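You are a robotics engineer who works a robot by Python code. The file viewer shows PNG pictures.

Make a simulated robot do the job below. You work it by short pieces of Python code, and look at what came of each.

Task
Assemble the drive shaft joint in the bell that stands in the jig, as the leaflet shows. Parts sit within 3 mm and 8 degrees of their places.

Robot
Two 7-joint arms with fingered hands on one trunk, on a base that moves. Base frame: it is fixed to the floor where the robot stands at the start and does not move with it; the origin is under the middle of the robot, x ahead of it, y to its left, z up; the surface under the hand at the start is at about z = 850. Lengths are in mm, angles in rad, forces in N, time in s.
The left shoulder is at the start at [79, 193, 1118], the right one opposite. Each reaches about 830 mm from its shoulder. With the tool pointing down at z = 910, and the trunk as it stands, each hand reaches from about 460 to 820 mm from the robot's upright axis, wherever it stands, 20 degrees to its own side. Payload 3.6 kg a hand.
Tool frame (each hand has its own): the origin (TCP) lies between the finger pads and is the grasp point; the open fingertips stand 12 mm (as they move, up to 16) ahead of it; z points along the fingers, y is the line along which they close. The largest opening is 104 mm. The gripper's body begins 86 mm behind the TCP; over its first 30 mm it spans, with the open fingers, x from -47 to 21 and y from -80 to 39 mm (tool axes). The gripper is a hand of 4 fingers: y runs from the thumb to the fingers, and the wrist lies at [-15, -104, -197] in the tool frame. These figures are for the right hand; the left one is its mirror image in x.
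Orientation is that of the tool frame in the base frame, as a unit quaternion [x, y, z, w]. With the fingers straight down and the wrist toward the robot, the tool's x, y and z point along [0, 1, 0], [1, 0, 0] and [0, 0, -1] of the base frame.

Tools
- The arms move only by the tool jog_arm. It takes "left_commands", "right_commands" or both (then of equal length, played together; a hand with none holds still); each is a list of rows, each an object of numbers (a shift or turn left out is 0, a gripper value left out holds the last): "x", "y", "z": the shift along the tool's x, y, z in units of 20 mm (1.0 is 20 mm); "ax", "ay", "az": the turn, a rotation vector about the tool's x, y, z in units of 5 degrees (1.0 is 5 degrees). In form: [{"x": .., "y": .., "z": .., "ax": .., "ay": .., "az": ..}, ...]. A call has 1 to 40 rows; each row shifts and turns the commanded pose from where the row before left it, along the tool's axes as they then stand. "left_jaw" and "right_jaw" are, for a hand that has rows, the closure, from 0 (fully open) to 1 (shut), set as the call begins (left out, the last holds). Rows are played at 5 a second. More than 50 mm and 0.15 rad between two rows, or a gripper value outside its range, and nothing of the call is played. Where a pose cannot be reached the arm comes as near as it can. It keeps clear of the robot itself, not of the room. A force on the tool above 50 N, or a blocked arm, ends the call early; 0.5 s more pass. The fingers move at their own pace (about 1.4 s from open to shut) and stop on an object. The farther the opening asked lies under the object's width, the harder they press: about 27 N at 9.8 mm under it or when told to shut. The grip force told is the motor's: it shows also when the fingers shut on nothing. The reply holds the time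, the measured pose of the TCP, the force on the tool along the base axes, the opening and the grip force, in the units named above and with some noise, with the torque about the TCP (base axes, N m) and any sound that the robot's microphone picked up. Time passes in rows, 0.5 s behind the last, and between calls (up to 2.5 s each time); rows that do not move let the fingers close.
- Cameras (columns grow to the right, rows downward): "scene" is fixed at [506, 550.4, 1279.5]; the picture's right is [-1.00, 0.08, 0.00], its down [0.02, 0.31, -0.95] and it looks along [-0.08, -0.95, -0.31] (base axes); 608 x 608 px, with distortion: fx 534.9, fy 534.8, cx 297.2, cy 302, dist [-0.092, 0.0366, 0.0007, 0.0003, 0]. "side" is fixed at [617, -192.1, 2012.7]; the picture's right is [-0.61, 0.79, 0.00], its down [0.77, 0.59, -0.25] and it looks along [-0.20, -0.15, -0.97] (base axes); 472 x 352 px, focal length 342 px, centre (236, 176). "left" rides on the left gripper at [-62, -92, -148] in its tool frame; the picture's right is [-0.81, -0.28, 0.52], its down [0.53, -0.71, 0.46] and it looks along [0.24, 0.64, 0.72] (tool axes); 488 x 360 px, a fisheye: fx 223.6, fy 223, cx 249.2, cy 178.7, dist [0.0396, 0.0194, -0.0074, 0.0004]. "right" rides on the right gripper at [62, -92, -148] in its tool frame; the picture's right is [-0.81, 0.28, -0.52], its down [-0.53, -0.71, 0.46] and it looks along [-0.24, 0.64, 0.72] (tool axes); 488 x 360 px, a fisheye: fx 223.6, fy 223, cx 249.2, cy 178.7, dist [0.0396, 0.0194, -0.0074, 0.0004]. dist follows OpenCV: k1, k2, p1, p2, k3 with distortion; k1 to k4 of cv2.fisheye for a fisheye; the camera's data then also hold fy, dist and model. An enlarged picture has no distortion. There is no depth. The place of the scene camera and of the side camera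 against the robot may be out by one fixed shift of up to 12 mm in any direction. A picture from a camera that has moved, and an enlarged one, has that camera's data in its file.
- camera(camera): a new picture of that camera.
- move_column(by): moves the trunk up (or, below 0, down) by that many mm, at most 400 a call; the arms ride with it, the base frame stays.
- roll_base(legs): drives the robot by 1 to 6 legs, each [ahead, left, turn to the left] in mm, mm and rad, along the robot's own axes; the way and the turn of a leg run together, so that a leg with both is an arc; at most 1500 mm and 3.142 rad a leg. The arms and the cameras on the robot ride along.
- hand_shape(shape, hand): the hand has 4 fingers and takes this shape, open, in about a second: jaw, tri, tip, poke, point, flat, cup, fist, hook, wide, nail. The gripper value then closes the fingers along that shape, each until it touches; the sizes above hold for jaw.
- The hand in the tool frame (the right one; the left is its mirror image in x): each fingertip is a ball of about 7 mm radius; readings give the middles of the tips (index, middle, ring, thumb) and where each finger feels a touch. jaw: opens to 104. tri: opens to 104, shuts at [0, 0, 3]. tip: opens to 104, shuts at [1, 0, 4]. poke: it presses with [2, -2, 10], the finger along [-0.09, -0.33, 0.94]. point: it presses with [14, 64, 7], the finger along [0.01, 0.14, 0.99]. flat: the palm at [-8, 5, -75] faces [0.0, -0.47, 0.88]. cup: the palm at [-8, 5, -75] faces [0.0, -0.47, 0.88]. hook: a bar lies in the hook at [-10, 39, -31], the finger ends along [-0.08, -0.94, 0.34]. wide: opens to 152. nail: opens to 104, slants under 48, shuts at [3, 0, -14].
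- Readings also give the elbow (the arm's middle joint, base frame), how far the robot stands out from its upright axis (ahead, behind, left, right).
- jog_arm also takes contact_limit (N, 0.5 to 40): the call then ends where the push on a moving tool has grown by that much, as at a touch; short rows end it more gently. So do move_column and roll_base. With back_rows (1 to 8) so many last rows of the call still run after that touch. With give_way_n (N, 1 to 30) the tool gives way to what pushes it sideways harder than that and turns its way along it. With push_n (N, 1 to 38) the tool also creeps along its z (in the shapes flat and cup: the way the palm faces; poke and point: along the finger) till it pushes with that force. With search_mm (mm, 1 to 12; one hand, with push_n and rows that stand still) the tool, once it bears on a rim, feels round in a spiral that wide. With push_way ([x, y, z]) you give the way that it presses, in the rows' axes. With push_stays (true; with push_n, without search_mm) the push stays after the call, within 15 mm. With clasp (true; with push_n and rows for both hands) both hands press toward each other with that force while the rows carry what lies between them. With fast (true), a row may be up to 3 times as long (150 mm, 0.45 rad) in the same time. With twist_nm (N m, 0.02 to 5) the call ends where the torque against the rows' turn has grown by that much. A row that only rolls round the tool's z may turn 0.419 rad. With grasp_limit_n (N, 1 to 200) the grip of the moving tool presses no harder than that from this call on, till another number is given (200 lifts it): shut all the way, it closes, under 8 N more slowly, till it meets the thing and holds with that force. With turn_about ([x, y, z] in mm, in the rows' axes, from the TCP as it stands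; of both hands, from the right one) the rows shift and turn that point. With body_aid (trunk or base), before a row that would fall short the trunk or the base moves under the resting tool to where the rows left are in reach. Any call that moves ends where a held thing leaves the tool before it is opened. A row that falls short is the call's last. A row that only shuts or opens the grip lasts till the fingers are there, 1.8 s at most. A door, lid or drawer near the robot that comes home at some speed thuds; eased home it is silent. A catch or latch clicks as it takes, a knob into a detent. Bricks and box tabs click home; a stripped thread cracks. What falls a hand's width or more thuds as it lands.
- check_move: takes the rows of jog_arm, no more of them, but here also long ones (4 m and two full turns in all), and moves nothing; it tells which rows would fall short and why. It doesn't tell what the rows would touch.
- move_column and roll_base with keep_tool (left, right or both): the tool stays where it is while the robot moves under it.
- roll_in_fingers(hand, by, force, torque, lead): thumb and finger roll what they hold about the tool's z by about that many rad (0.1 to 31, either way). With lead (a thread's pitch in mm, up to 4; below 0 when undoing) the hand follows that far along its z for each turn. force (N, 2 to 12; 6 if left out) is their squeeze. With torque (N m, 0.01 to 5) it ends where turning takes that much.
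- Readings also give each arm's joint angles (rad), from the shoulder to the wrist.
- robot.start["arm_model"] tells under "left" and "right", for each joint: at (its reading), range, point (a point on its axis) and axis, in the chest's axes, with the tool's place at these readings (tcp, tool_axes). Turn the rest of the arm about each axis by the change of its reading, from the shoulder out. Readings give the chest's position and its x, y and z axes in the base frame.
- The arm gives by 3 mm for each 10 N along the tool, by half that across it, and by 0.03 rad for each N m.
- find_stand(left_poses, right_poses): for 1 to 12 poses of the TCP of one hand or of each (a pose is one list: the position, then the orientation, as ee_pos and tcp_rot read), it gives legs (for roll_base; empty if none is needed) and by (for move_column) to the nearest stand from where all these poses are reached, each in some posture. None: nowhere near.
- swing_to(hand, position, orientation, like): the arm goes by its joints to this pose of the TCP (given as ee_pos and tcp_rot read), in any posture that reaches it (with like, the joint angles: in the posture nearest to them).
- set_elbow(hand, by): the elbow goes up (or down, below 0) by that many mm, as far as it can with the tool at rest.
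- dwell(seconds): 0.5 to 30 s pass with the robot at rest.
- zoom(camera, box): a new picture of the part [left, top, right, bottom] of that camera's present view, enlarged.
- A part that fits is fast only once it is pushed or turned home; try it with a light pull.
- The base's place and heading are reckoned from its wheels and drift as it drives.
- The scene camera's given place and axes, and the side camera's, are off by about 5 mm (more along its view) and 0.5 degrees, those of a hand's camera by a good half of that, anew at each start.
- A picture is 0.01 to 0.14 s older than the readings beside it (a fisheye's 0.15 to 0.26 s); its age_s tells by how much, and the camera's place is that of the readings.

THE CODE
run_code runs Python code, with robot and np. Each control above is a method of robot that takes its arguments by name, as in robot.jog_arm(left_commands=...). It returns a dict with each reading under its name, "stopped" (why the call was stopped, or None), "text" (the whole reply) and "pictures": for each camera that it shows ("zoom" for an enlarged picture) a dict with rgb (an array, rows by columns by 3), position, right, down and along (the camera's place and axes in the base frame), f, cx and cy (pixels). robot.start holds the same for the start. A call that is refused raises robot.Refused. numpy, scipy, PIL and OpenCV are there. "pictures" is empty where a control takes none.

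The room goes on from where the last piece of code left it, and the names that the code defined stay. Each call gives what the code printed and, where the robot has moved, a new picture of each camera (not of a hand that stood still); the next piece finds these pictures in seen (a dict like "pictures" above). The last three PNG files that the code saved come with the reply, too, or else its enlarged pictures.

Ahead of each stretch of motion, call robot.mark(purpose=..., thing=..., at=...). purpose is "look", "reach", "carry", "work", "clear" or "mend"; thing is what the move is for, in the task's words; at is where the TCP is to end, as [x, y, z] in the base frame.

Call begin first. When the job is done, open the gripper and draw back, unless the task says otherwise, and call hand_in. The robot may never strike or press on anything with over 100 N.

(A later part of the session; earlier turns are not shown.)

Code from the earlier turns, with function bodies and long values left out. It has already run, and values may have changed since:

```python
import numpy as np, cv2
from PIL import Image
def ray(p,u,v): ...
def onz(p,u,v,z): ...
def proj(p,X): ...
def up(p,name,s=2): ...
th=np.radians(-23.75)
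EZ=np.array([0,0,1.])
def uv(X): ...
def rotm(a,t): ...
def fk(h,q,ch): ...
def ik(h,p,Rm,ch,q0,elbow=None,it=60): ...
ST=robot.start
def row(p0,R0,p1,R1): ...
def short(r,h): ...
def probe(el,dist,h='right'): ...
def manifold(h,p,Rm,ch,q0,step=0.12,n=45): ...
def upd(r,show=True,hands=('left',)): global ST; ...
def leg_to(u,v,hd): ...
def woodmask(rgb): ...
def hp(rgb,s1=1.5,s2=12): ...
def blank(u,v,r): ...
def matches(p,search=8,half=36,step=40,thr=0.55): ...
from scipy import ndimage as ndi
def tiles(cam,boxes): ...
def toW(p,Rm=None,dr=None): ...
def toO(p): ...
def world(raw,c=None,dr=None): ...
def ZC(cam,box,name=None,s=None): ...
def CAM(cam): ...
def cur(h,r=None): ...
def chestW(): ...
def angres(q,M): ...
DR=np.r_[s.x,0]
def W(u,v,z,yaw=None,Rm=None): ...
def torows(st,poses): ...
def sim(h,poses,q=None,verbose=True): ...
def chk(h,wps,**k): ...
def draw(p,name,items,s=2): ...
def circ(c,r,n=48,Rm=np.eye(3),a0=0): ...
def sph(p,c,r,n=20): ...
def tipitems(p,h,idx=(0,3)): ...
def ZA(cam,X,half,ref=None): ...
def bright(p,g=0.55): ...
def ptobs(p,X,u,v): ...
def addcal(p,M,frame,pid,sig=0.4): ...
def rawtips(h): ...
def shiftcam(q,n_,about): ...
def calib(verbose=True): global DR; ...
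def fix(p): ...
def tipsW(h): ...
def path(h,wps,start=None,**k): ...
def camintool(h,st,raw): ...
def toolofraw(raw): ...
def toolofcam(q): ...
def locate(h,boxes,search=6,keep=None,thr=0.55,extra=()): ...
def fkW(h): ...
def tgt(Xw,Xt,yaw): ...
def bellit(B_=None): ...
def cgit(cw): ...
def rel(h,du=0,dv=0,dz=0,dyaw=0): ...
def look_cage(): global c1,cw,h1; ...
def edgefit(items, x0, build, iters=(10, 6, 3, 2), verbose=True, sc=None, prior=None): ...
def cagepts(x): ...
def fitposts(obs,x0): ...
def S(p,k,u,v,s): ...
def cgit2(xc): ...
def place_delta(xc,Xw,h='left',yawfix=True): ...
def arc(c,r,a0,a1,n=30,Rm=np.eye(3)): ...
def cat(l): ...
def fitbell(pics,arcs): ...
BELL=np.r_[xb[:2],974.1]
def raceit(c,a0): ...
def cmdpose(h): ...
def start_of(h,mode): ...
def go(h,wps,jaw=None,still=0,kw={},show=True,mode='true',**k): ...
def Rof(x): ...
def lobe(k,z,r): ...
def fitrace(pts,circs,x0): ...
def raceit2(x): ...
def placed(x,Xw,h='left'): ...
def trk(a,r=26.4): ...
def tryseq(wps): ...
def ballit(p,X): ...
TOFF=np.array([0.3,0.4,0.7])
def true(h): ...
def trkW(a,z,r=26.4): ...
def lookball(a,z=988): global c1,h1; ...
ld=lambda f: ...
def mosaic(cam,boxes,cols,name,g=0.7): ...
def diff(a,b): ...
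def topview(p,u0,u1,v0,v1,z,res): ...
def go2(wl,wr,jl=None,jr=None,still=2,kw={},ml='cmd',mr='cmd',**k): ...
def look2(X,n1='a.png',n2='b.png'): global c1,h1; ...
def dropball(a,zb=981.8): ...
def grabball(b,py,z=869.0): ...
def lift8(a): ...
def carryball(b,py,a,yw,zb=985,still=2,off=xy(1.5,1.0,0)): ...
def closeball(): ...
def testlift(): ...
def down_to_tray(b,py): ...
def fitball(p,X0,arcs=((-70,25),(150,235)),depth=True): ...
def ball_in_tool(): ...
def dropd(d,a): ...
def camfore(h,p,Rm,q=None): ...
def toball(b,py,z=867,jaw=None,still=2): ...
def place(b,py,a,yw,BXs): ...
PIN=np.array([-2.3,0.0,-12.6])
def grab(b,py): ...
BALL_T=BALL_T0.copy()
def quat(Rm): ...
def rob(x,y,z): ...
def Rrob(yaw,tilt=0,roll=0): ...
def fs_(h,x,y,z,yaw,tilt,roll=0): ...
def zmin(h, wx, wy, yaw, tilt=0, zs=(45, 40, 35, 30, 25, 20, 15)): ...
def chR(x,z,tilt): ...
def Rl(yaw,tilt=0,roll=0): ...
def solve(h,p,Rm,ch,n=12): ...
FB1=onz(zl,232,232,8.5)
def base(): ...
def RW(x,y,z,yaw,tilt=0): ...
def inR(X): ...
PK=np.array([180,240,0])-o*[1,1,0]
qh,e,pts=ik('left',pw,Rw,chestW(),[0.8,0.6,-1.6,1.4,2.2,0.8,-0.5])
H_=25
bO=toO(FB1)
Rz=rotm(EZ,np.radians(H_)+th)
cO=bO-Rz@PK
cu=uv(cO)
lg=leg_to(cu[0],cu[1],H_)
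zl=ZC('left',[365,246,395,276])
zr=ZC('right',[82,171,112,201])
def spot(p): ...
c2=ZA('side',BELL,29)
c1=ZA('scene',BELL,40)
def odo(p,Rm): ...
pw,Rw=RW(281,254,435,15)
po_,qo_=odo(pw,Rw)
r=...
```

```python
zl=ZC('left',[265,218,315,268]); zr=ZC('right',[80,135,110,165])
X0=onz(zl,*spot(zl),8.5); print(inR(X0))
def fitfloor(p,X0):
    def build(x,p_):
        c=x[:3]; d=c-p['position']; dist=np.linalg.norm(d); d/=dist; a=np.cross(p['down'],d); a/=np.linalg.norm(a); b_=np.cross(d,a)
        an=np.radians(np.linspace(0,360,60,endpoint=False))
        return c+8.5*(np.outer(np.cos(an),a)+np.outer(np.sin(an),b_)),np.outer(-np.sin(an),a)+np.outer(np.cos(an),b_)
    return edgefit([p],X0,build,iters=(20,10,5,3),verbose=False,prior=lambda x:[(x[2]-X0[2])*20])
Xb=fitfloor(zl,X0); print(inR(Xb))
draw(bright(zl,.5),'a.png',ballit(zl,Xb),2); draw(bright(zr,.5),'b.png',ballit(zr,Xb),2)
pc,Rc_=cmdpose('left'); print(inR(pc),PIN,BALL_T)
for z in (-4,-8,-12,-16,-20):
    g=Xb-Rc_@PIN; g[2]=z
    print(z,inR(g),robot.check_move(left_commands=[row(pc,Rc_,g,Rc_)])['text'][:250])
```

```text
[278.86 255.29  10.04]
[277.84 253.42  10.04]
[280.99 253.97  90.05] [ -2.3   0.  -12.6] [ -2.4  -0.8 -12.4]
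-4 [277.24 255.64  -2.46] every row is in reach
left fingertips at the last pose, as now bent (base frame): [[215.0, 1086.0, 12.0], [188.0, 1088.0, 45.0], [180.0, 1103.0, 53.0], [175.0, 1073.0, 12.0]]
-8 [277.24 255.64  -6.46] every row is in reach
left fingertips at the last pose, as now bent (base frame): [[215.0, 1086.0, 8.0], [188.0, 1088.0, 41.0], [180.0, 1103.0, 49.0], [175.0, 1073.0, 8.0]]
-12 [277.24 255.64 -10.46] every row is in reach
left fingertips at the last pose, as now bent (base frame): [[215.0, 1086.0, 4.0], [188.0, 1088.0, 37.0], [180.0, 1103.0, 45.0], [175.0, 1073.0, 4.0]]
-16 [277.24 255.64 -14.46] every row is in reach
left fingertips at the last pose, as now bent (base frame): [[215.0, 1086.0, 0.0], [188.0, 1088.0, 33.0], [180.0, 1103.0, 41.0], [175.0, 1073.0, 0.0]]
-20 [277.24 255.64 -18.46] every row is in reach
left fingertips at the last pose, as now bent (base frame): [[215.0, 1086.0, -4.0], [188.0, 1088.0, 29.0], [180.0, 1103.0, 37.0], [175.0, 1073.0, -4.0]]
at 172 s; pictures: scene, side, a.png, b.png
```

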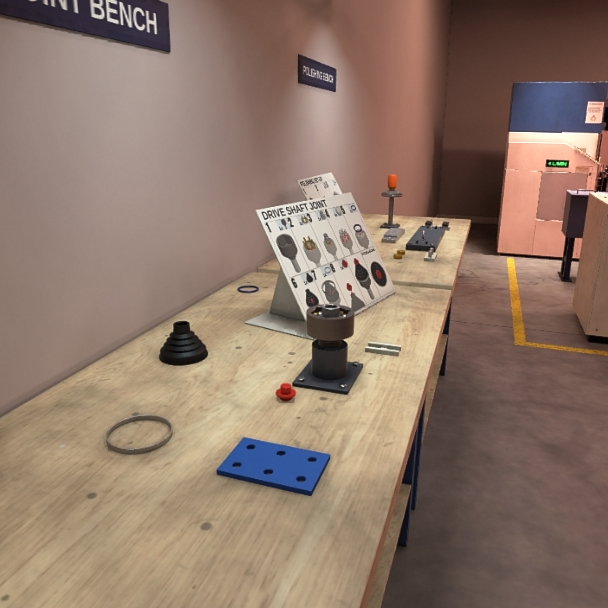

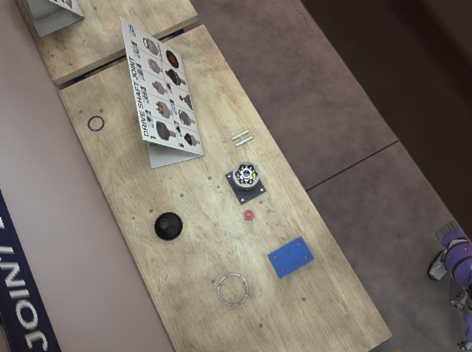

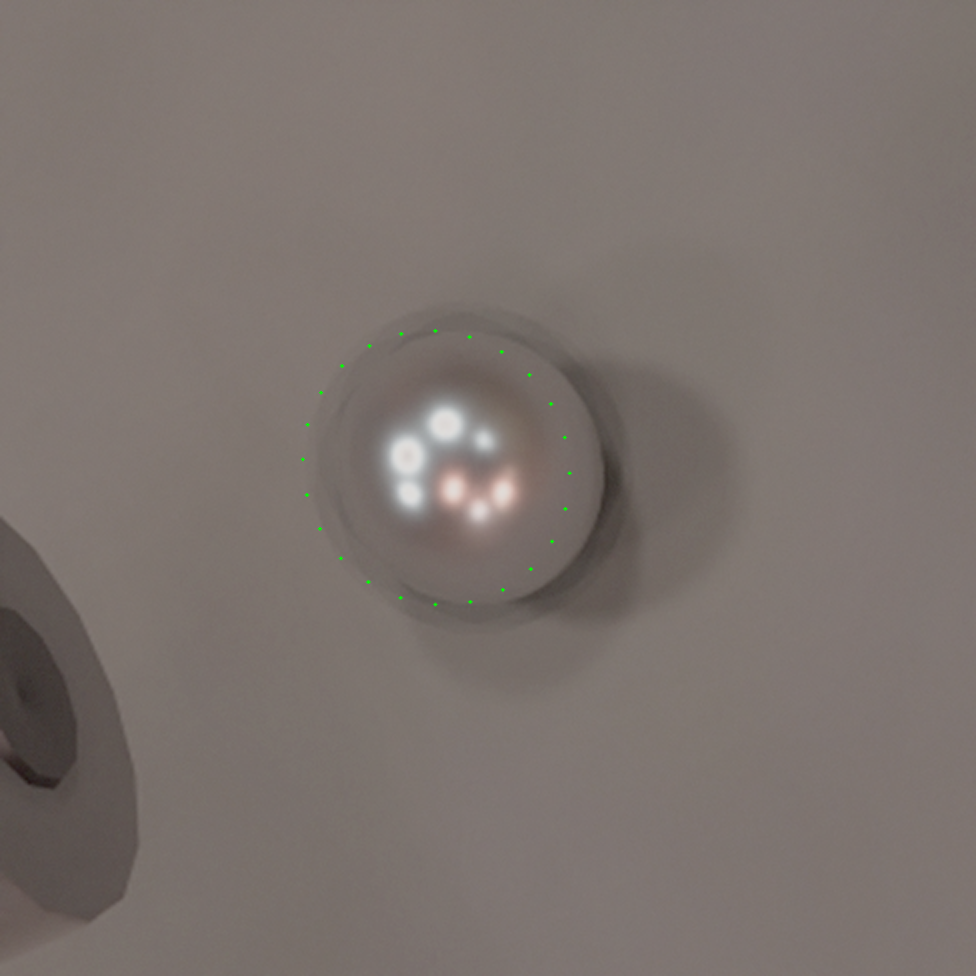

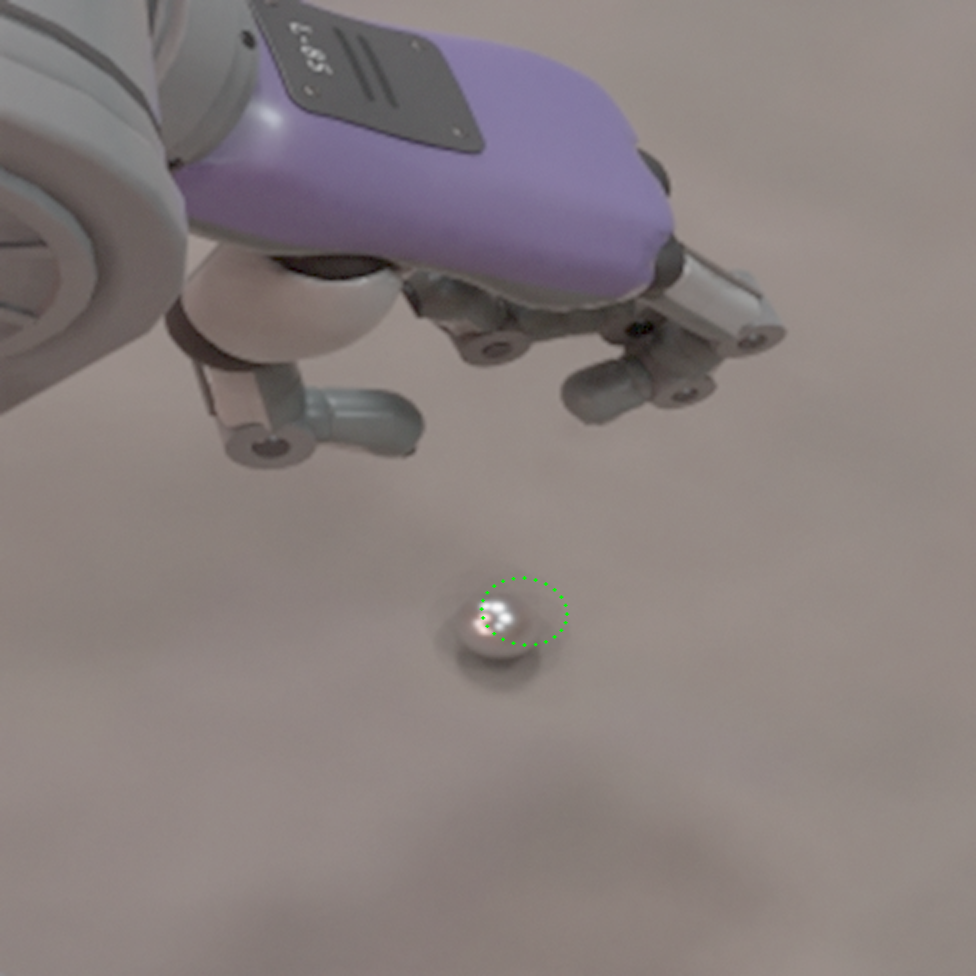

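```python
Xb=onz(zl,234.5,233.5,8.5); pT,RT=toolofcam(zl); pT=pT+RT@TOFF; print(inR(Xb),inR(pT),RT.T@(Xb-pT),TOFF)
Rg=RW(0,0,0,15)[1]
g=Xb-Rg@PIN; g[2]=12; d=g-pT; print(d)
go('left',[(pc+d,Rg)],mode='cmd',still=3,vmax=25)
zl=ZC('left',[225,195,275,245]); up(bright(zl,.5),'a.png',2)
zr=ZC('right',[80,138,110,168]); up(bright(zr,.5),'b.png',2); print(inR(cur('left')[0]),inR(toW(ST['chest position'])))
```

```text
[277.22 251.06  10.04] [280.67 253.49  91.29] [-1.83 -3.78 81.24] [0.3 0.4 0.7]
[ -4.04  -0.29 -77.74]
stopped: None t 173.6
left uv [-235.9  1067.68   10.26] yaw 39.9 tilt [-0.25  0.05] F [0.0, 0.2, -0.2] T [-0.02, 0.0, -0.01] gap 26.9 grip 0.1 elbow [-423. 1042.  484.] q [ 0.62  0.45 -0.99  0.89  1.91  0.6  -0.7 ]
  tips [[-1.7, 21.0, -14.1], [8.1, -4.0, -47.9], [24.8, -7.2, -54.6], [-2.7, -20.7, -15.2]]
  extra {'left_mean force': [-0.01, 0.19, -0.07], 'right_mean force': [-0.09, -0.2, -0.19], "left joints allow a turn about the tool's z of": [1.745, -0.698]}
[276.47 253.35  11.8 ] [147.58  -3.02 789.4 ]
at 174 s; pictures: scene, left, side, a.png, b.png
```

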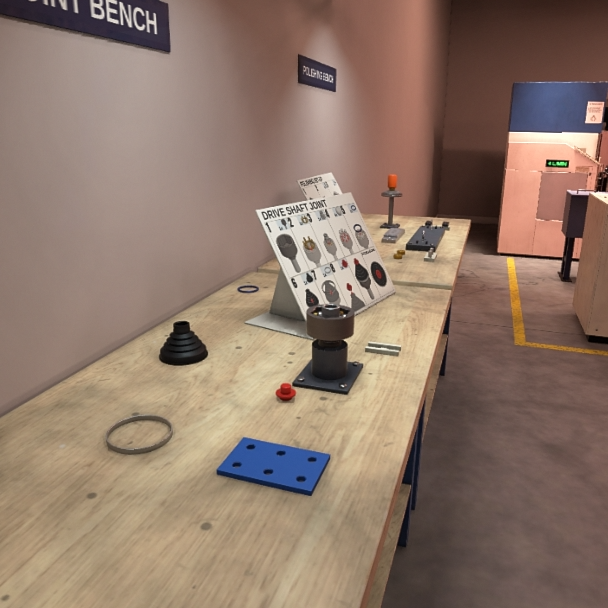

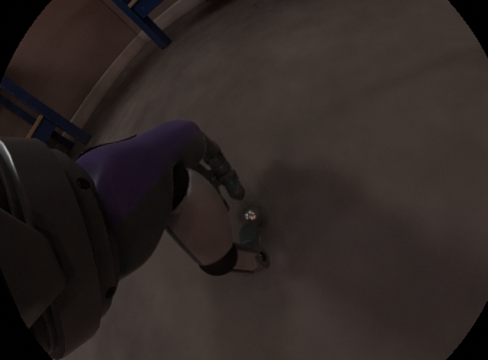

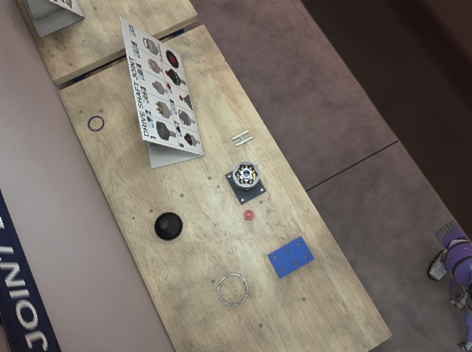

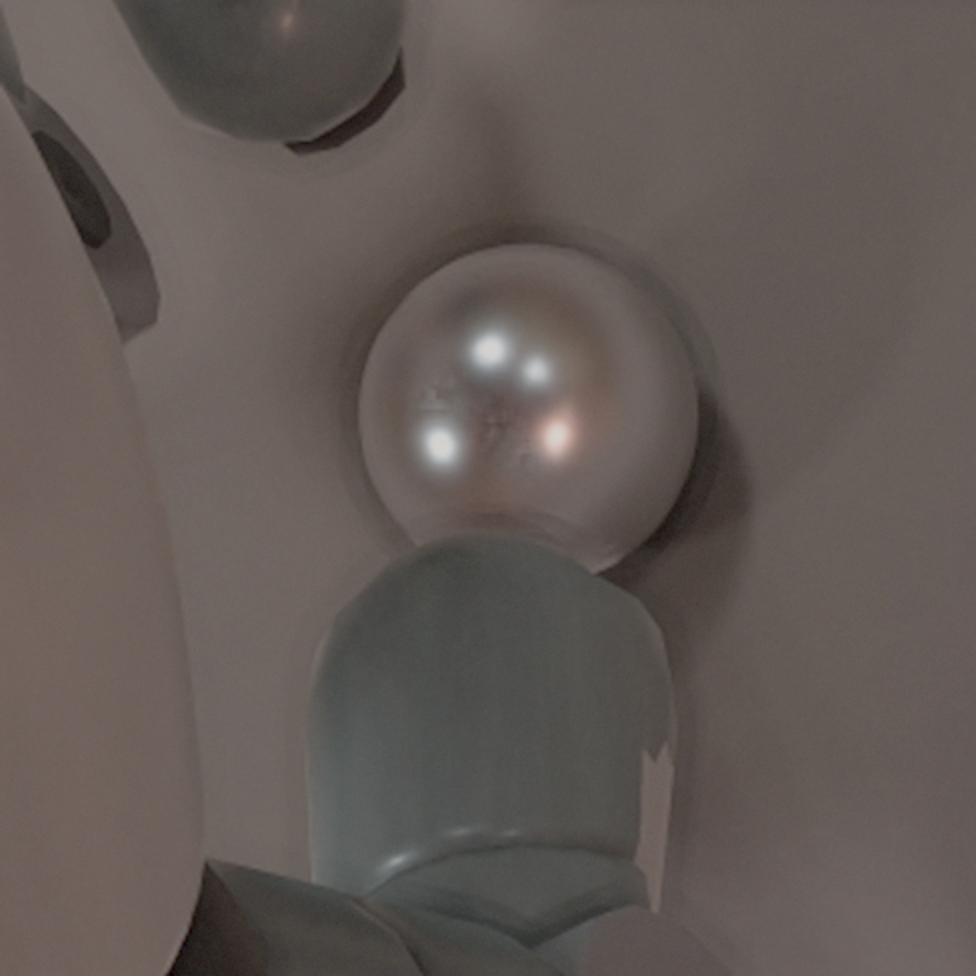

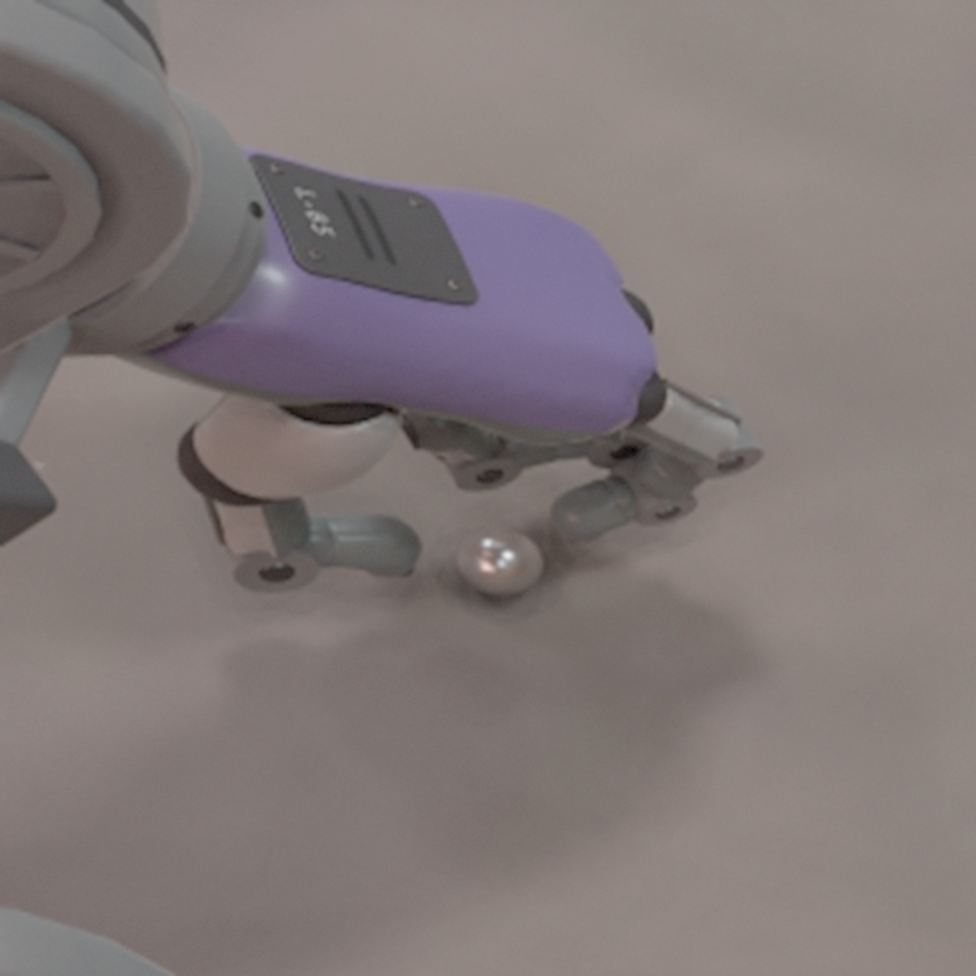

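```python
Xb=onz(zl,529/2,414/2,8.5); Xb=fitball(zl,Xb,arcs=((-180,30),(150,180))); pT,RT=toolofcam(zl); pT=pT+RT@TOFF; print(inR(Xb),inR(pT),RT.T@(Xb-pT))
def sizefit(p,X0,arcs):
    def build(x,p_):
        c=x[:3]; d=c-p['position']; dist=np.linalg.norm(d); d/=dist; a=np.cross(p['down'],d); a/=np.linalg.norm(a); b_=np.cross(d,a)
        an=np.radians(np.concatenate([np.linspace(*q,25) for q in arcs]))
        return c+8.5*(np.outer(np.cos(an),a)+np.outer(np.sin(an),b_)),np.outer(-np.sin(an),a)+np.outer(np.cos(an),b_)
    return edgefit([p],X0,build,iters=(10,5,3),verbose=False)
Xs=sizefit(zl,Xb,((-180,30),(150,180))); print('size',inR(Xs),RT.T@(Xs-pT))
draw(bright(zl,.5),'a.png',ballit(zl,Xb),2)
```

```text
[279.04 253.1   10.24] [275.99 253.99  12.51] [-1.67  2.71  2.25]
size [277.23 251.13  13.37] [-3.08  0.45 -0.87]
at 174 s; pictures: a.png
```

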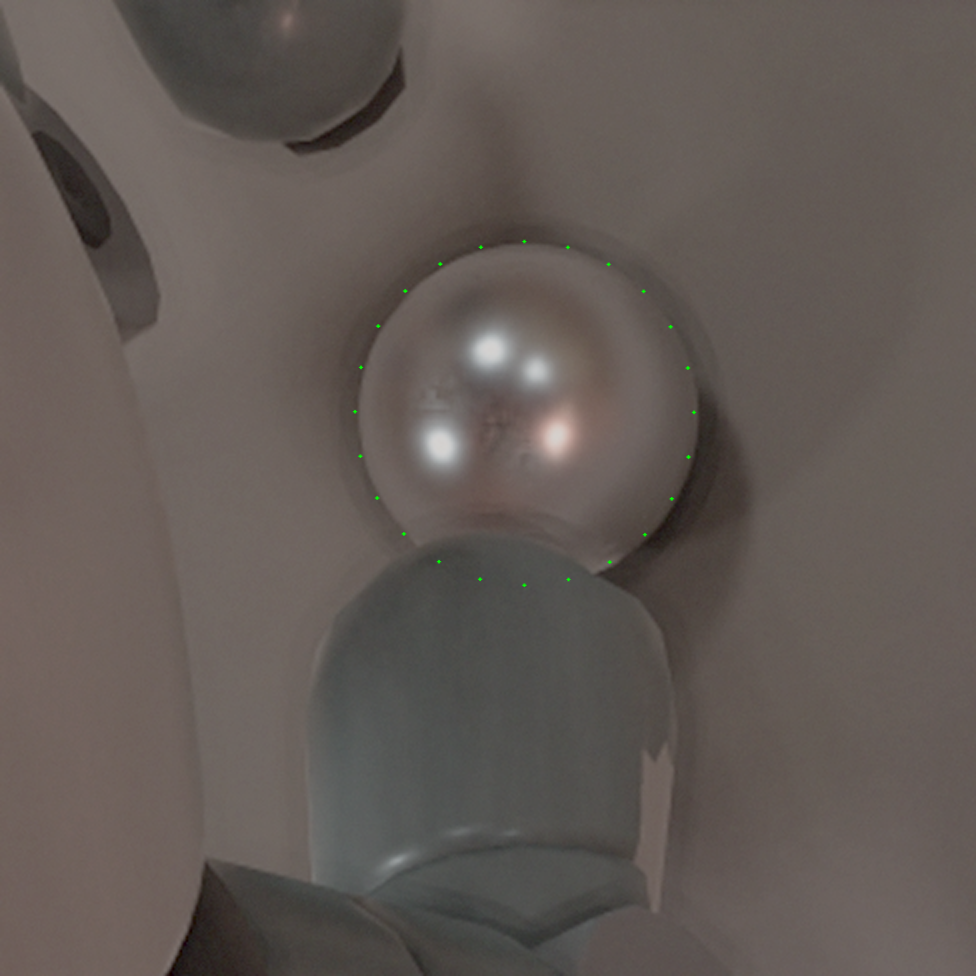

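```python
rows=[dict(y=0.05,z=0.25),dict(y=0.025,z=0.25),dict(z=0.15),dict(z=0.07)]+[dict(z=0.04)]*8
r=upd(robot.jog_arm(left_commands=rows,contact_limit=2.0))
zl=ZC('left',[220,185,270,235]); up(bright(zl,.5),'a.png',2); print(inR(cur('left')[0]))
zr=ZC('right',[85,145,105,165]); up(bright(zr,.5),'b.png',2)
```

```text
stopped: stopped in row 12 (left hand): the force on the tool changed by as much as was asked; the commanded pose now lies on the row's line, as far along as the tool got t 176.6
left uv [-235.95 1069.61   -7.84] yaw 40.0 tilt [-0.11  0.23] F [-0.2, 0.7, 1.5] T [0.01, -0.05, 0.0] gap 26.9 grip 0.1 elbow [-397. 1026.  477.] q [ 0.69  0.37 -1.04  0.67  1.77  0.58 -0.5 ]
  tips [[-1.4, 19.8, -14.4], [8.1, -4.0, -47.9], [24.8, -7.2, -54.6], [-2.7, -20.7, -15.2]]
  extra {'left_touch': [[-5.7, 16.3, -7.3], None, None, None], "left joints allow a turn about the tool's z of": [0.873, -0.698], 'stopped in row 12 (left hand)': "the force on the tool changed by as much as was asked; the commanded pose now lies on the row's line, as far along as the tool got"}
[277.23 255.12  -6.3 ]
at 177 s; pictures: scene, left, side, a.png, b.png
```

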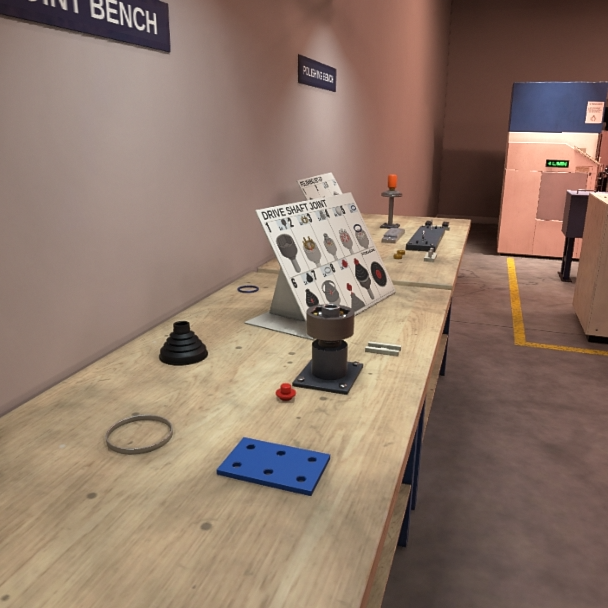

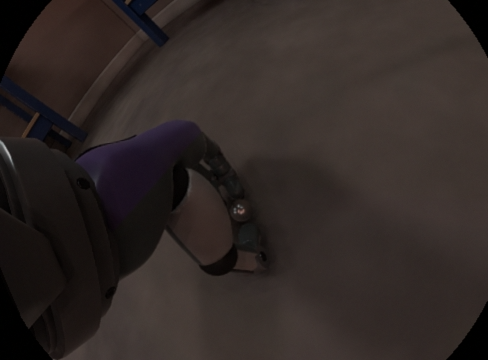

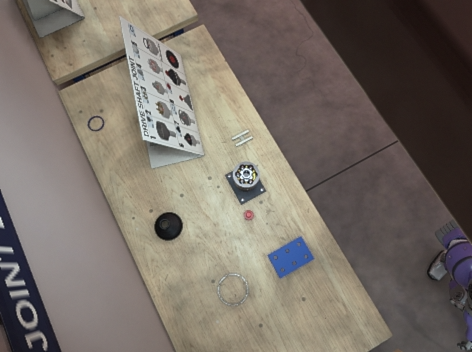

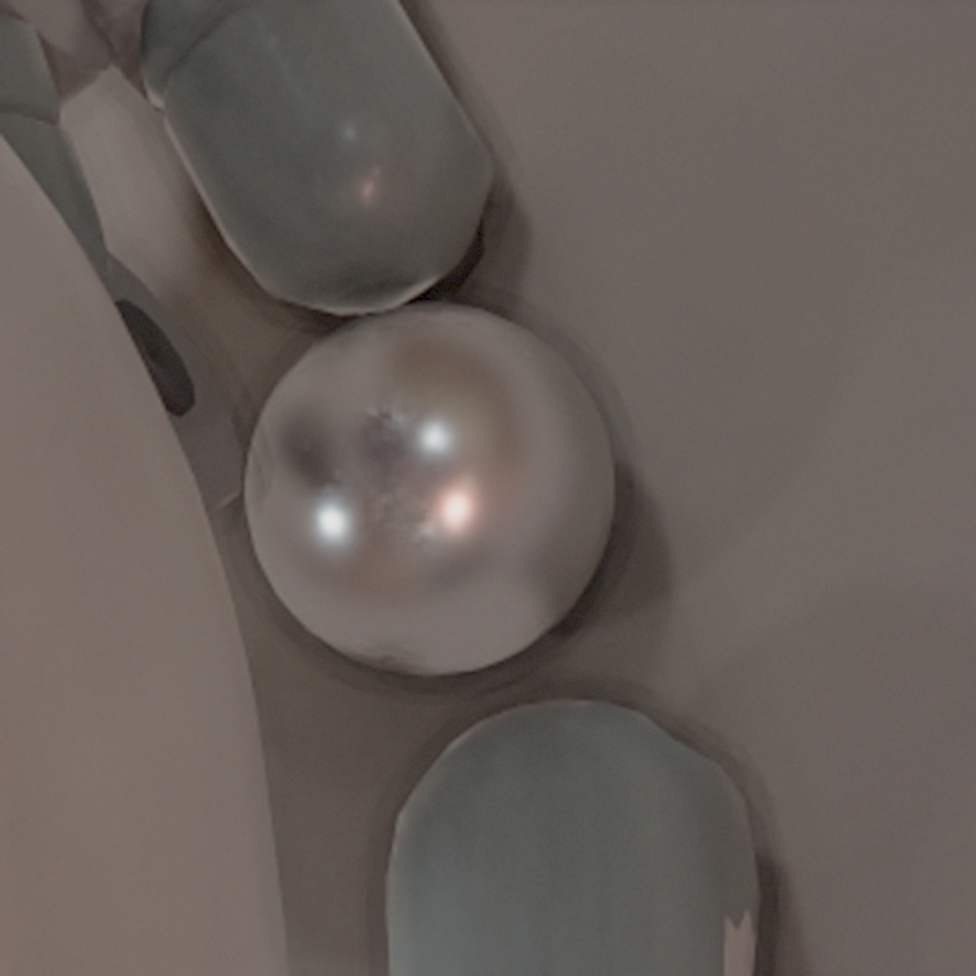

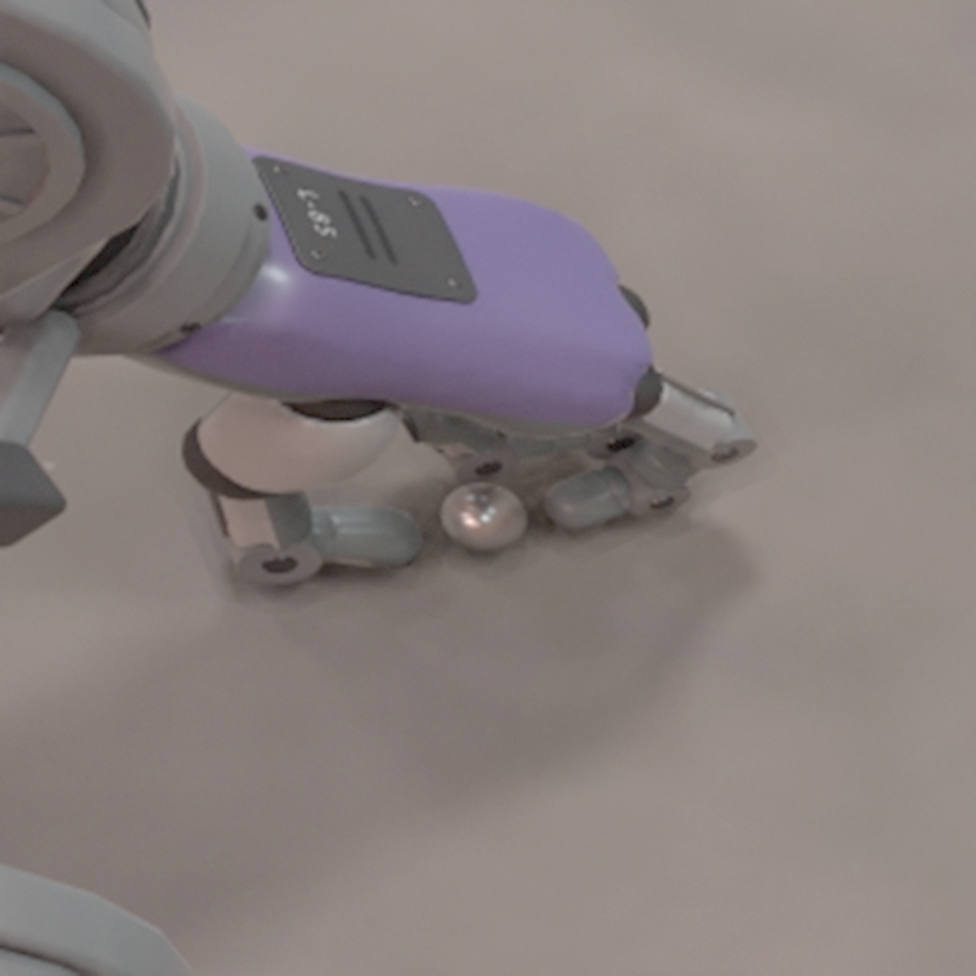

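```python
pT,RT=toolofcam(zl); pT=pT+RT@TOFF
d=ray(zl,430/2,489/2); d=np.array(d).reshape(-1)[-3:]; d/=np.linalg.norm(d)
ct=RT.T@(zl['position']-pT); dt=RT.T@d
for zt in (-14,-15,-15.8,-17): print(zt, ct+dt*(zt-ct[2])/dt[2])
Xs=sizefit(zl,pT+RT@(ct+dt*(-15.8-ct[2])/dt[2]),((-180,0),(0,180))); print('size',RT.T@(Xs-pT))
from scipy.optimize import least_squares
it=[np.array(t) for t in ST['left_fingertips']]
draw(bright(zl,.5),'a.png',ballit(zl,Xs)+[proj(zl,pT+RT@it[0]),proj(zl,pT+RT@it[3])] if False else ballit(zl,Xs),2)
print(proj(zl,pT+RT@it[0])*2,proj(zl,pT+RT@it[3])*2)
```

```text
-14 [ -1.09   1.79 -14.  ]
-15 [ -1.54   1.08 -15.  ]
-15.8 [ -1.91   0.51 -15.8 ]
-17 [ -2.45  -0.35 -17.  ]
size [ -3.47  -1.82 -19.25]
[[340.73 198.85]] [[575.8  876.31]]
at 177 s; pictures: a.png
```

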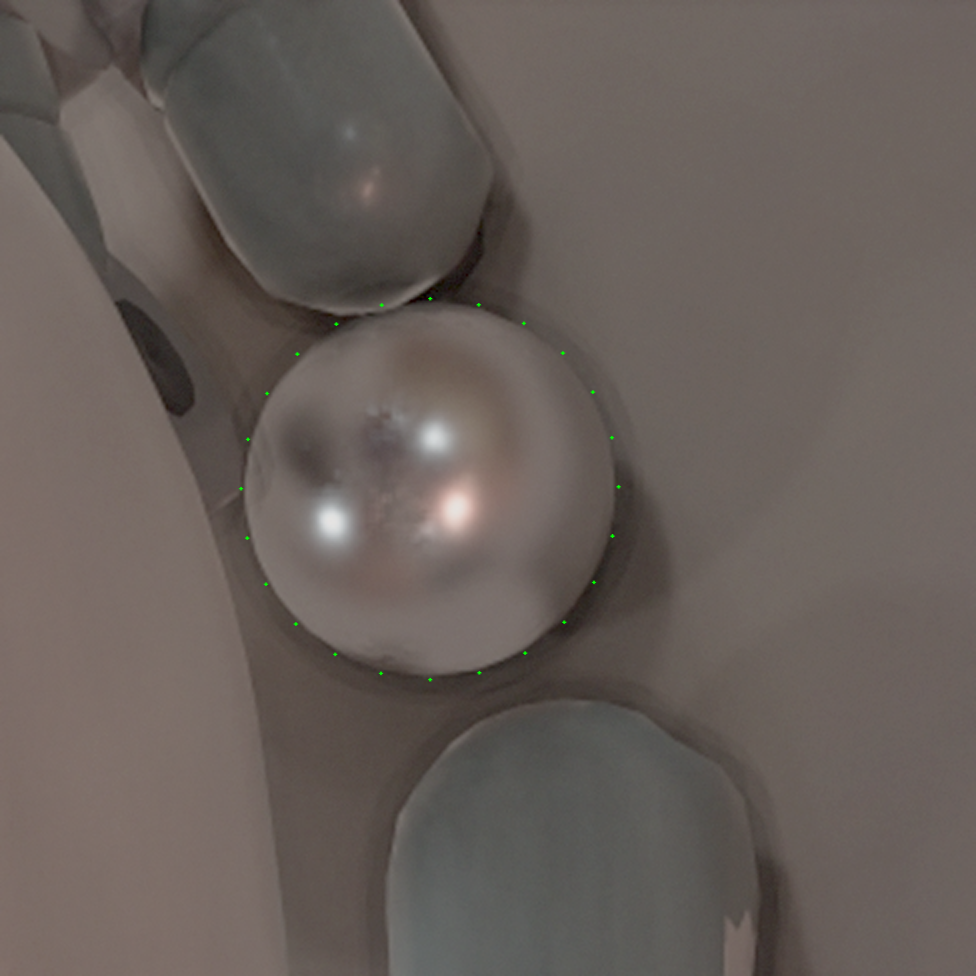

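```python
robot.mark(purpose='mend',thing='fallen ball',at=[float(c) for c in toO(cur('left')[0])])
r=upd(robot.jog_arm(left_commands=[dict(x=0.015,y=0.04,z=-0.095)]+[dict(x=0)]*3,left_jaw=0.91,grasp_limit_n=2.8))
t=r.get('left_touch')
if t and t[0] and t[3] and abs(t[0][0]-t[3][0])<2.8 and t[0][1]-t[3][1]>14.5:
    r=upd(robot.jog_arm(left_commands=[dict(z=-0.05),dict(z=-0.07),dict(z=-0.1)]+[dict(x=0)]*2))
bt,p_,X_=ball_in_tool(); print(bt); draw(bright(p_,.5),'a.png',ballit(p_,X_),1)
zr=ZC('right',[85,145,105,165]); up(bright(zr,.5),'b.png',1)
```

```text
stopped: None t 177.8
left uv [-235.9  1069.74   -6.24] yaw 40.0 tilt [-0.18  0.14] F [0.3, 0.5, -0.2] T [0.02, -0.01, 0.0] gap 13.5 grip 2.7 elbow [-401. 1029.  474.] q [ 0.68  0.38 -1.03  0.7   1.78  0.58 -0.53]
  tips [[-3.5, 12.4, -12.9], [8.2, -4.0, -50.0], [24.9, -6.7, -58.0], [-1.8, -16.4, -15.7]]
  extra {'left_mean force': [0.1, -0.21, 0.05], 'left_touch': [[-2.6, 7.4, -13.0], None, None, [-1.4, -10.1, -15.5]], 'right_mean force': [0.19, -0.32, 0.03], "left joints allow a turn about the tool's z of": [1.047, -0.698]}
stopped: None t 178.9
left uv [-233.59 1069.41   -2.14] yaw 40.0 tilt [-0.18  0.14] F [0.2, 1.6, 0.0] T [0.01, -0.02, 0.01] gap 12.2 grip 3.3 elbow [-404. 1035.  478.] q [ 0.66  0.4  -1.01  0.75  1.82  0.58 -0.58]
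  tips [[-3.5, 12.4, -12.9], [7.8, -2.9, -53.3], [24.9, -7.5, -59.8], [-1.8, -16.4, -15.7]]
  extra {'left_mean force': [-0.11, -0.13, -0.31], 'left_touch': [[-2.8, 8.1, -13.5], None, None, [-1.8, -8.8, -14.2]], 'right_mean force': [-0.31, 0.18, 0.11], "left joints allow a turn about the tool's z of": [1.222, -0.698]}
[ -2.26   0.15 -13.13]
at 179 s; pictures: scene, left, side, a.png, b.png
```

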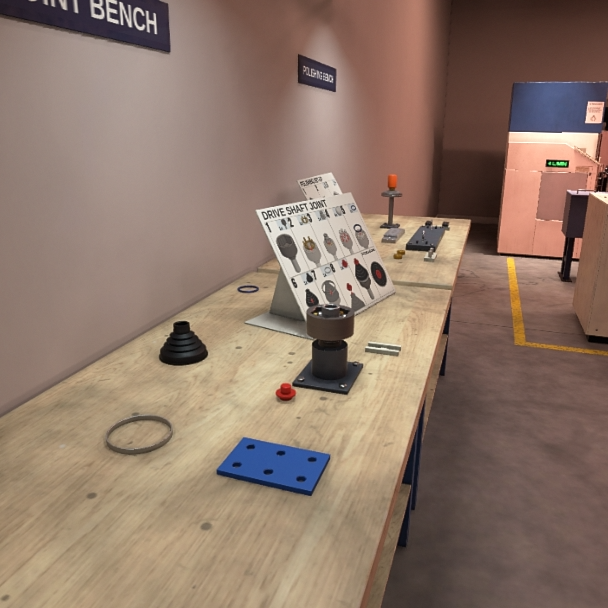

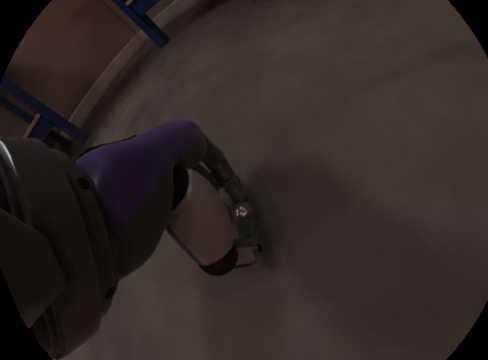

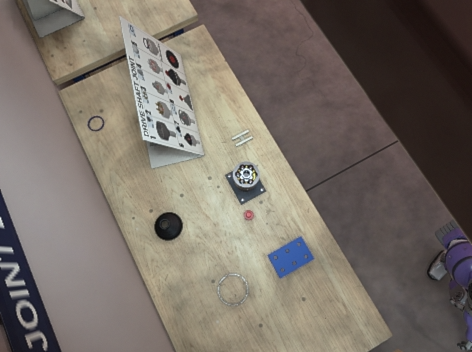

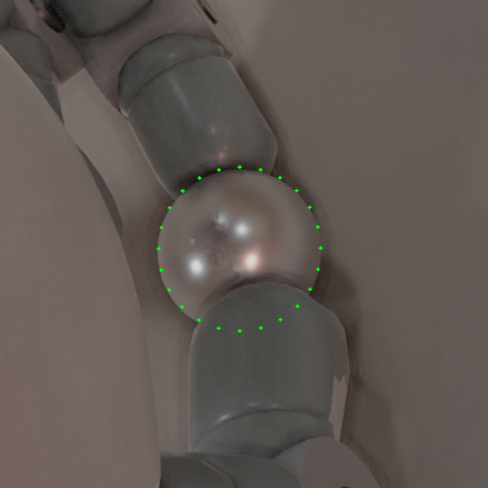

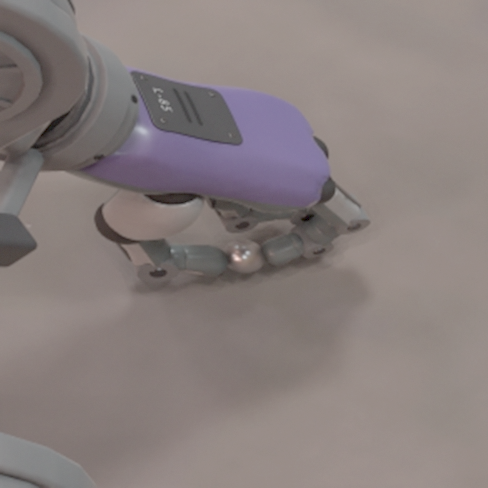

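```python
robot.mark(purpose='mend',thing='fallen ball',at=[float(c) for c in toO(RW(278,255,400,15)[0])])
r=upd(robot.jog_arm(left_commands=[dict(z=-a) for a in (0.2,0.4,0.6,0.8,0.8,0.5)]),show=False)
print(r['stopped'],r['left_finger_gap'],r.get('left_touch'))
if r['stopped'] is None and r['left_finger_gap']>10:
    r=upd(robot.move_column(by=346.),hands=('left','right'))
    print(inR(cur('left')[0]),inR(cur('right')[0]),r['trunk travel left (down, up)'],inR(toW(r['chest position'])))
bt,p_,X_=ball_in_tool(); print(bt); draw(bright(p_,.5),'a.png',ballit(p_,X_),1)
```

```text
None 12.2 [[-3.3, 7.8, -13.0], None, None, [-1.1, -9.0, -13.8]]
stopped: None t 185.3
left uv [-233.66 1070.36  409.56] yaw 40.0 tilt [0.32 0.04] F [-0.9, 0.4, -0.3] T [0.0, 0.0, 0.0] gap 12.9 grip 2.5 elbow [-510. 1045.  842.] q [ 0.33  0.58 -0.81  1.29  2.38  0.61 -1.29]
  tips [[-4.7, 13.8, -13.8], [7.8, -2.9, -53.3], [24.9, -7.5, -59.8], [-3.3, -16.8, -14.6]]
right uv [ 146.79  549.65 1237.16] yaw 74.4 tilt [0.04 0.11] F [0.1, 0.1, 0.1] T [0.01, 0.0, 0.0] gap 103.4 grip 0.0 elbow [ -90.  346. 1262.] q [ 0.44  2.03  0.7   1.36  2.41 -1.66 -0.6 ]
  tips [[6.4, 57.6, 2.8], [-11.4, 59.2, 3.8], [-28.4, 58.8, -0.4], [0.0, -58.9, 2.3]]
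  extra {'left_touch': [[-2.5, 6.2, -13.7], None, None, [-1.9, -9.8, -13.8]]}
[279.62 254.84 411.1 ] [ 406.1  -377.52 1238.7 ] [-347.0, 190.0] [  61.09   -1.38 1122.4 ]
[ -2.7   -0.07 -12.78]
at 185 s; pictures: scene, right, left, side, a.png
```

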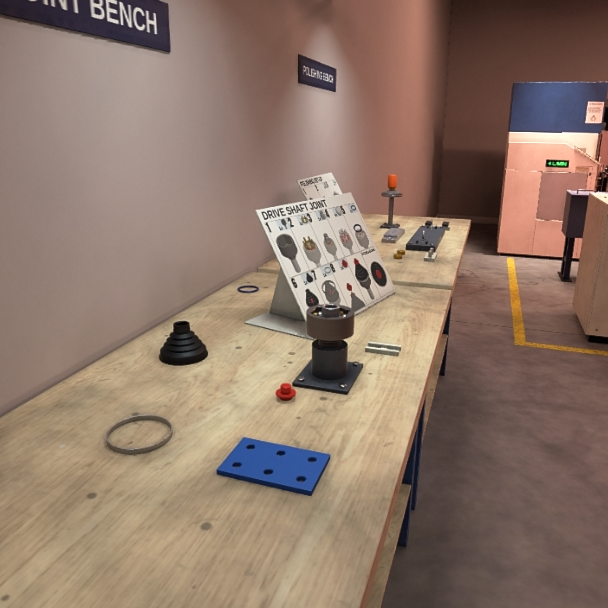

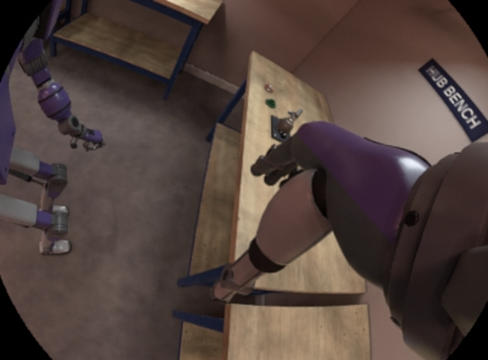

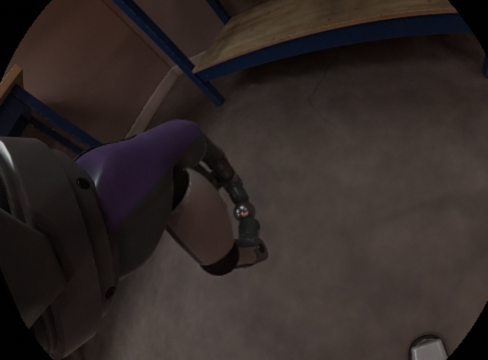

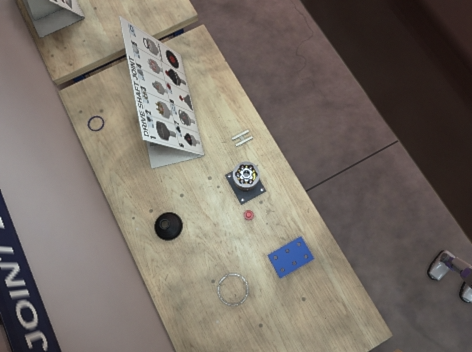

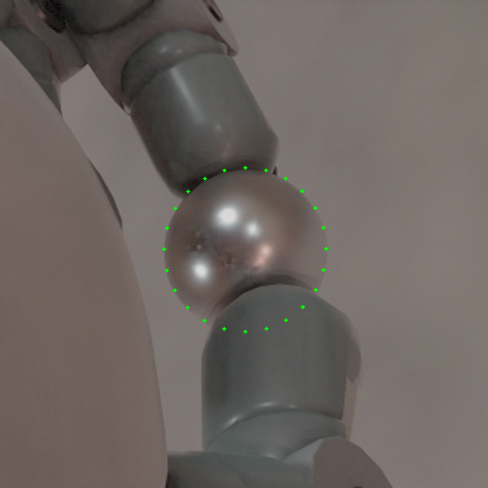

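```python
pw,Rw=RW(380,340,1035,-60)
qu,e,pts=ik('left',pw,Rw,chestW(),[1.55,2.0,-0.85,2.05,2.28,-1.15,-0.85]); print(qu.round(2),e,inR(pts[3]).round(),camfore('left',pw,Rw,qu),camfore('left',*RW(380,340,970,-60),qu))
q0=np.array(ST['left_joint angles'])
for f in np.linspace(0,1,6): print(inR(fk('left',q0+(qu-q0)*f,chestW())[0]).round(),end=' ')
po_,qo_=odo(pw,Rw)
robot.mark(purpose='carry',thing='ball',at=[float(c) for c in toO(trkW(150,987))])
r=upd(robot.swing_to(hand='left',position=po_,orientation=qo_,like=[float(a) for a in qu]))
bt,p_,X_=ball_in_tool(); print(bt); draw(bright(p_,.5),'a.png',ballit(p_,X_),1)
```

```text
[ 1.46  1.73 -0.58  1.98  2.22 -1.33 -0.71] 0.01070061650781257 [  70.  502. 1152.] (71, np.float64(0.0)) (78, np.float64(0.0))
[278. 254. 411.] [453. 262. 537.] [538. 261. 700.] [536. 266. 849.] [475. 292. 960.] [ 380.  340. 1035.] Traceback (most recent call last):
  File "code127", line 7, in <module>
    r=upd(robot.swing_to(hand='left',position=po_,orientation=qo_,like=[float(a) for a in qu]))
          ~~~~~~~~~~~~~~^^^^^^^^^^^^^^^^^^^^^^^^^^^^^^^^^^^^^^^^^^^^^^^^^^^^^^^^^^^^^^^^^^^^^^
Refused: it found no way there; nothing moved
at 185 s; pictures: scene, side
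```

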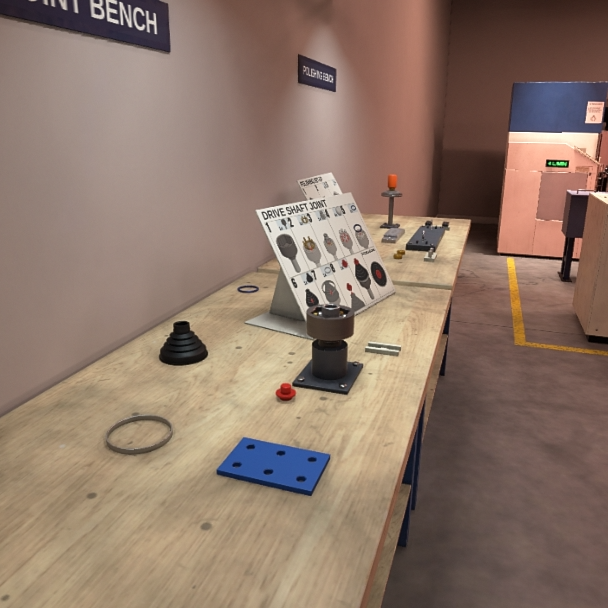

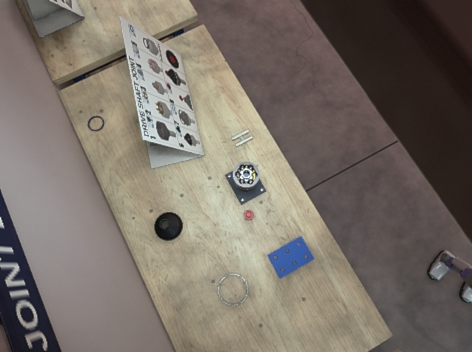

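```python
def bulge(h,q1):
    q0=np.array(ST[h+'_joint angles']); P=np.array([fk(h,q0+(q1-q0)*f,chestW())[0] for f in np.linspace(0,1,21)])
    d=P[-1]-P[0]; t=np.clip((P-P[0])@d/(d@d),0,1); return round(np.linalg.norm(P-P[0]-t[:,None]*d,axis=1).max())
for (x,y,z,yw) in [(380,340,1035,-60),(380,340,1020,-55),(430,330,1020,-55),(470,300,1020,-55),(450,380,1020,-55),(500,330,1020,-50),(400,420,1020,-55)]:
    pw,Rw=RW(x,y,z,yw)
    for ql in ([1.55,2.0,-0.85,2.05,2.28,-1.15,-0.85],[1.6,1.8,-1.3,1.8,2.4,-1.15,-0.95]):
        qu,e,pts=ik('left',pw,Rw,chestW(),ql); print((x,y,z,yw),qu.round(2),round(e,1),inR(pts[3]).round(),camfore('left',*RW(x,y,970,yw),qu)[0],bulge('left',qu))
```

```text
(380, 340, 1035, -60) [ 1.46  1.73 -0.58  1.98  2.22 -1.33 -0.71] 0.0 [  70.  502. 1152.] 78 214
(380, 340, 1035, -60) [ 1.74  1.68 -0.82  1.98  2.17 -1.39 -0.67] 0.0 [  76.  504. 1136.] 76 231
(380, 340, 1020, -55) [ 1.45  1.79 -0.65  2.03  2.2  -1.22 -0.67] 0.0 [  56.  499. 1162.] 82 208
(380, 340, 1020, -55) [ 1.72  1.74 -0.85  2.03  2.14 -1.28 -0.62] 0.0 [  61.  503. 1142.] 80 224
(430, 330, 1020, -55) [ 1.38  1.49 -0.44  1.9   1.98 -1.4  -0.52] 0.0 [ 126.  501. 1107.] 80 197
(430, 330, 1020, -55) [ 1.72  1.52 -0.8   1.9   2.01 -1.36 -0.54] 0.0 [ 122.  501. 1116.] 80 213
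(470, 300, 1020, -55) [ 1.44  1.17 -0.33  1.83  1.74 -1.61 -0.39] 0.0 [ 199.  474. 1051.] 76 199
(470, 300, 1020, -55) [ 1.75  1.33 -0.78  1.83  1.88 -1.42 -0.44] 0.0 [ 177.  489. 1096.] 81 206
(450, 380, 1020, -55) [ 1.43  1.44 -0.45  1.69  1.96 -1.51 -0.67] 0.1 [ 140.  498. 1097.] 70 198
(450, 380, 1020, -55) [ 1.75  1.48 -0.83  1.69  2.01 -1.45 -0.7 ] 0.0 [ 134.  500. 1112.] 71 213
(500, 330, 1020, -50) [ 1.5   1.13 -0.36  1.68  1.66 -1.63 -0.43] 0.0 [ 212.  468. 1051.] 74 199
(500, 330, 1020, -50) [ 1.77  1.28 -0.79  1.68  1.82 -1.45 -0.46] 0.0 [ 191.  483. 1093.] 79 203
(400, 420, 1020, -55) [ 1.46  1.73 -0.67  1.72  2.21 -1.38 -0.89] 0.0 [  71.  502. 1149.] 70 202
(400, 420, 1020, -55) [ 1.75  1.69 -0.9   1.72  2.15 -1.43 -0.86] 0.0 [  75.  504. 1134.] 68 221
at 185 s; pictures: none, as the robot has not moved
```

```python
pw,Rw=RW(425,330,1018,-55)
qu,e,pts=ik('left',pw,Rw,chestW(),[1.1,1.55,-0.3,1.9,2.0,-1.35,-0.52]); print(qu.round(2),e,inR(pts[3]).round(),camfore('left',*RW(425,330,970,-55),qu),bulge('left',qu))
po_,qo_=odo(pw,Rw)
r=upd(robot.swing_to(hand='left',position=po_,orientation=qo_,like=[float(a) for a in qu]))
bt,p_,X_=ball_in_tool(); print(bt); draw(bright(p_,.5),'a.png',ballit(p_,X_),1)
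```

```text
[ 1.18  1.5  -0.24  1.92  1.98 -1.39 -0.52] 0.0049360450327919116 [ 121.  502. 1106.] (81, np.float64(0.0)) 187
Traceback (most recent call last):
  File "code129", line 4, in <module>
    r=upd(robot.swing_to(hand='left',position=po_,orientation=qo_,like=[float(a) for a in qu]))
          ~~~~~~~~~~~~~~^^^^^^^^^^^^^^^^^^^^^^^^^^^^^^^^^^^^^^^^^^^^^^^^^^^^^^^^^^^^^^^^^^^^^^
Refused: it found no way there; nothing moved
at 185 s; pictures: scene, side
```

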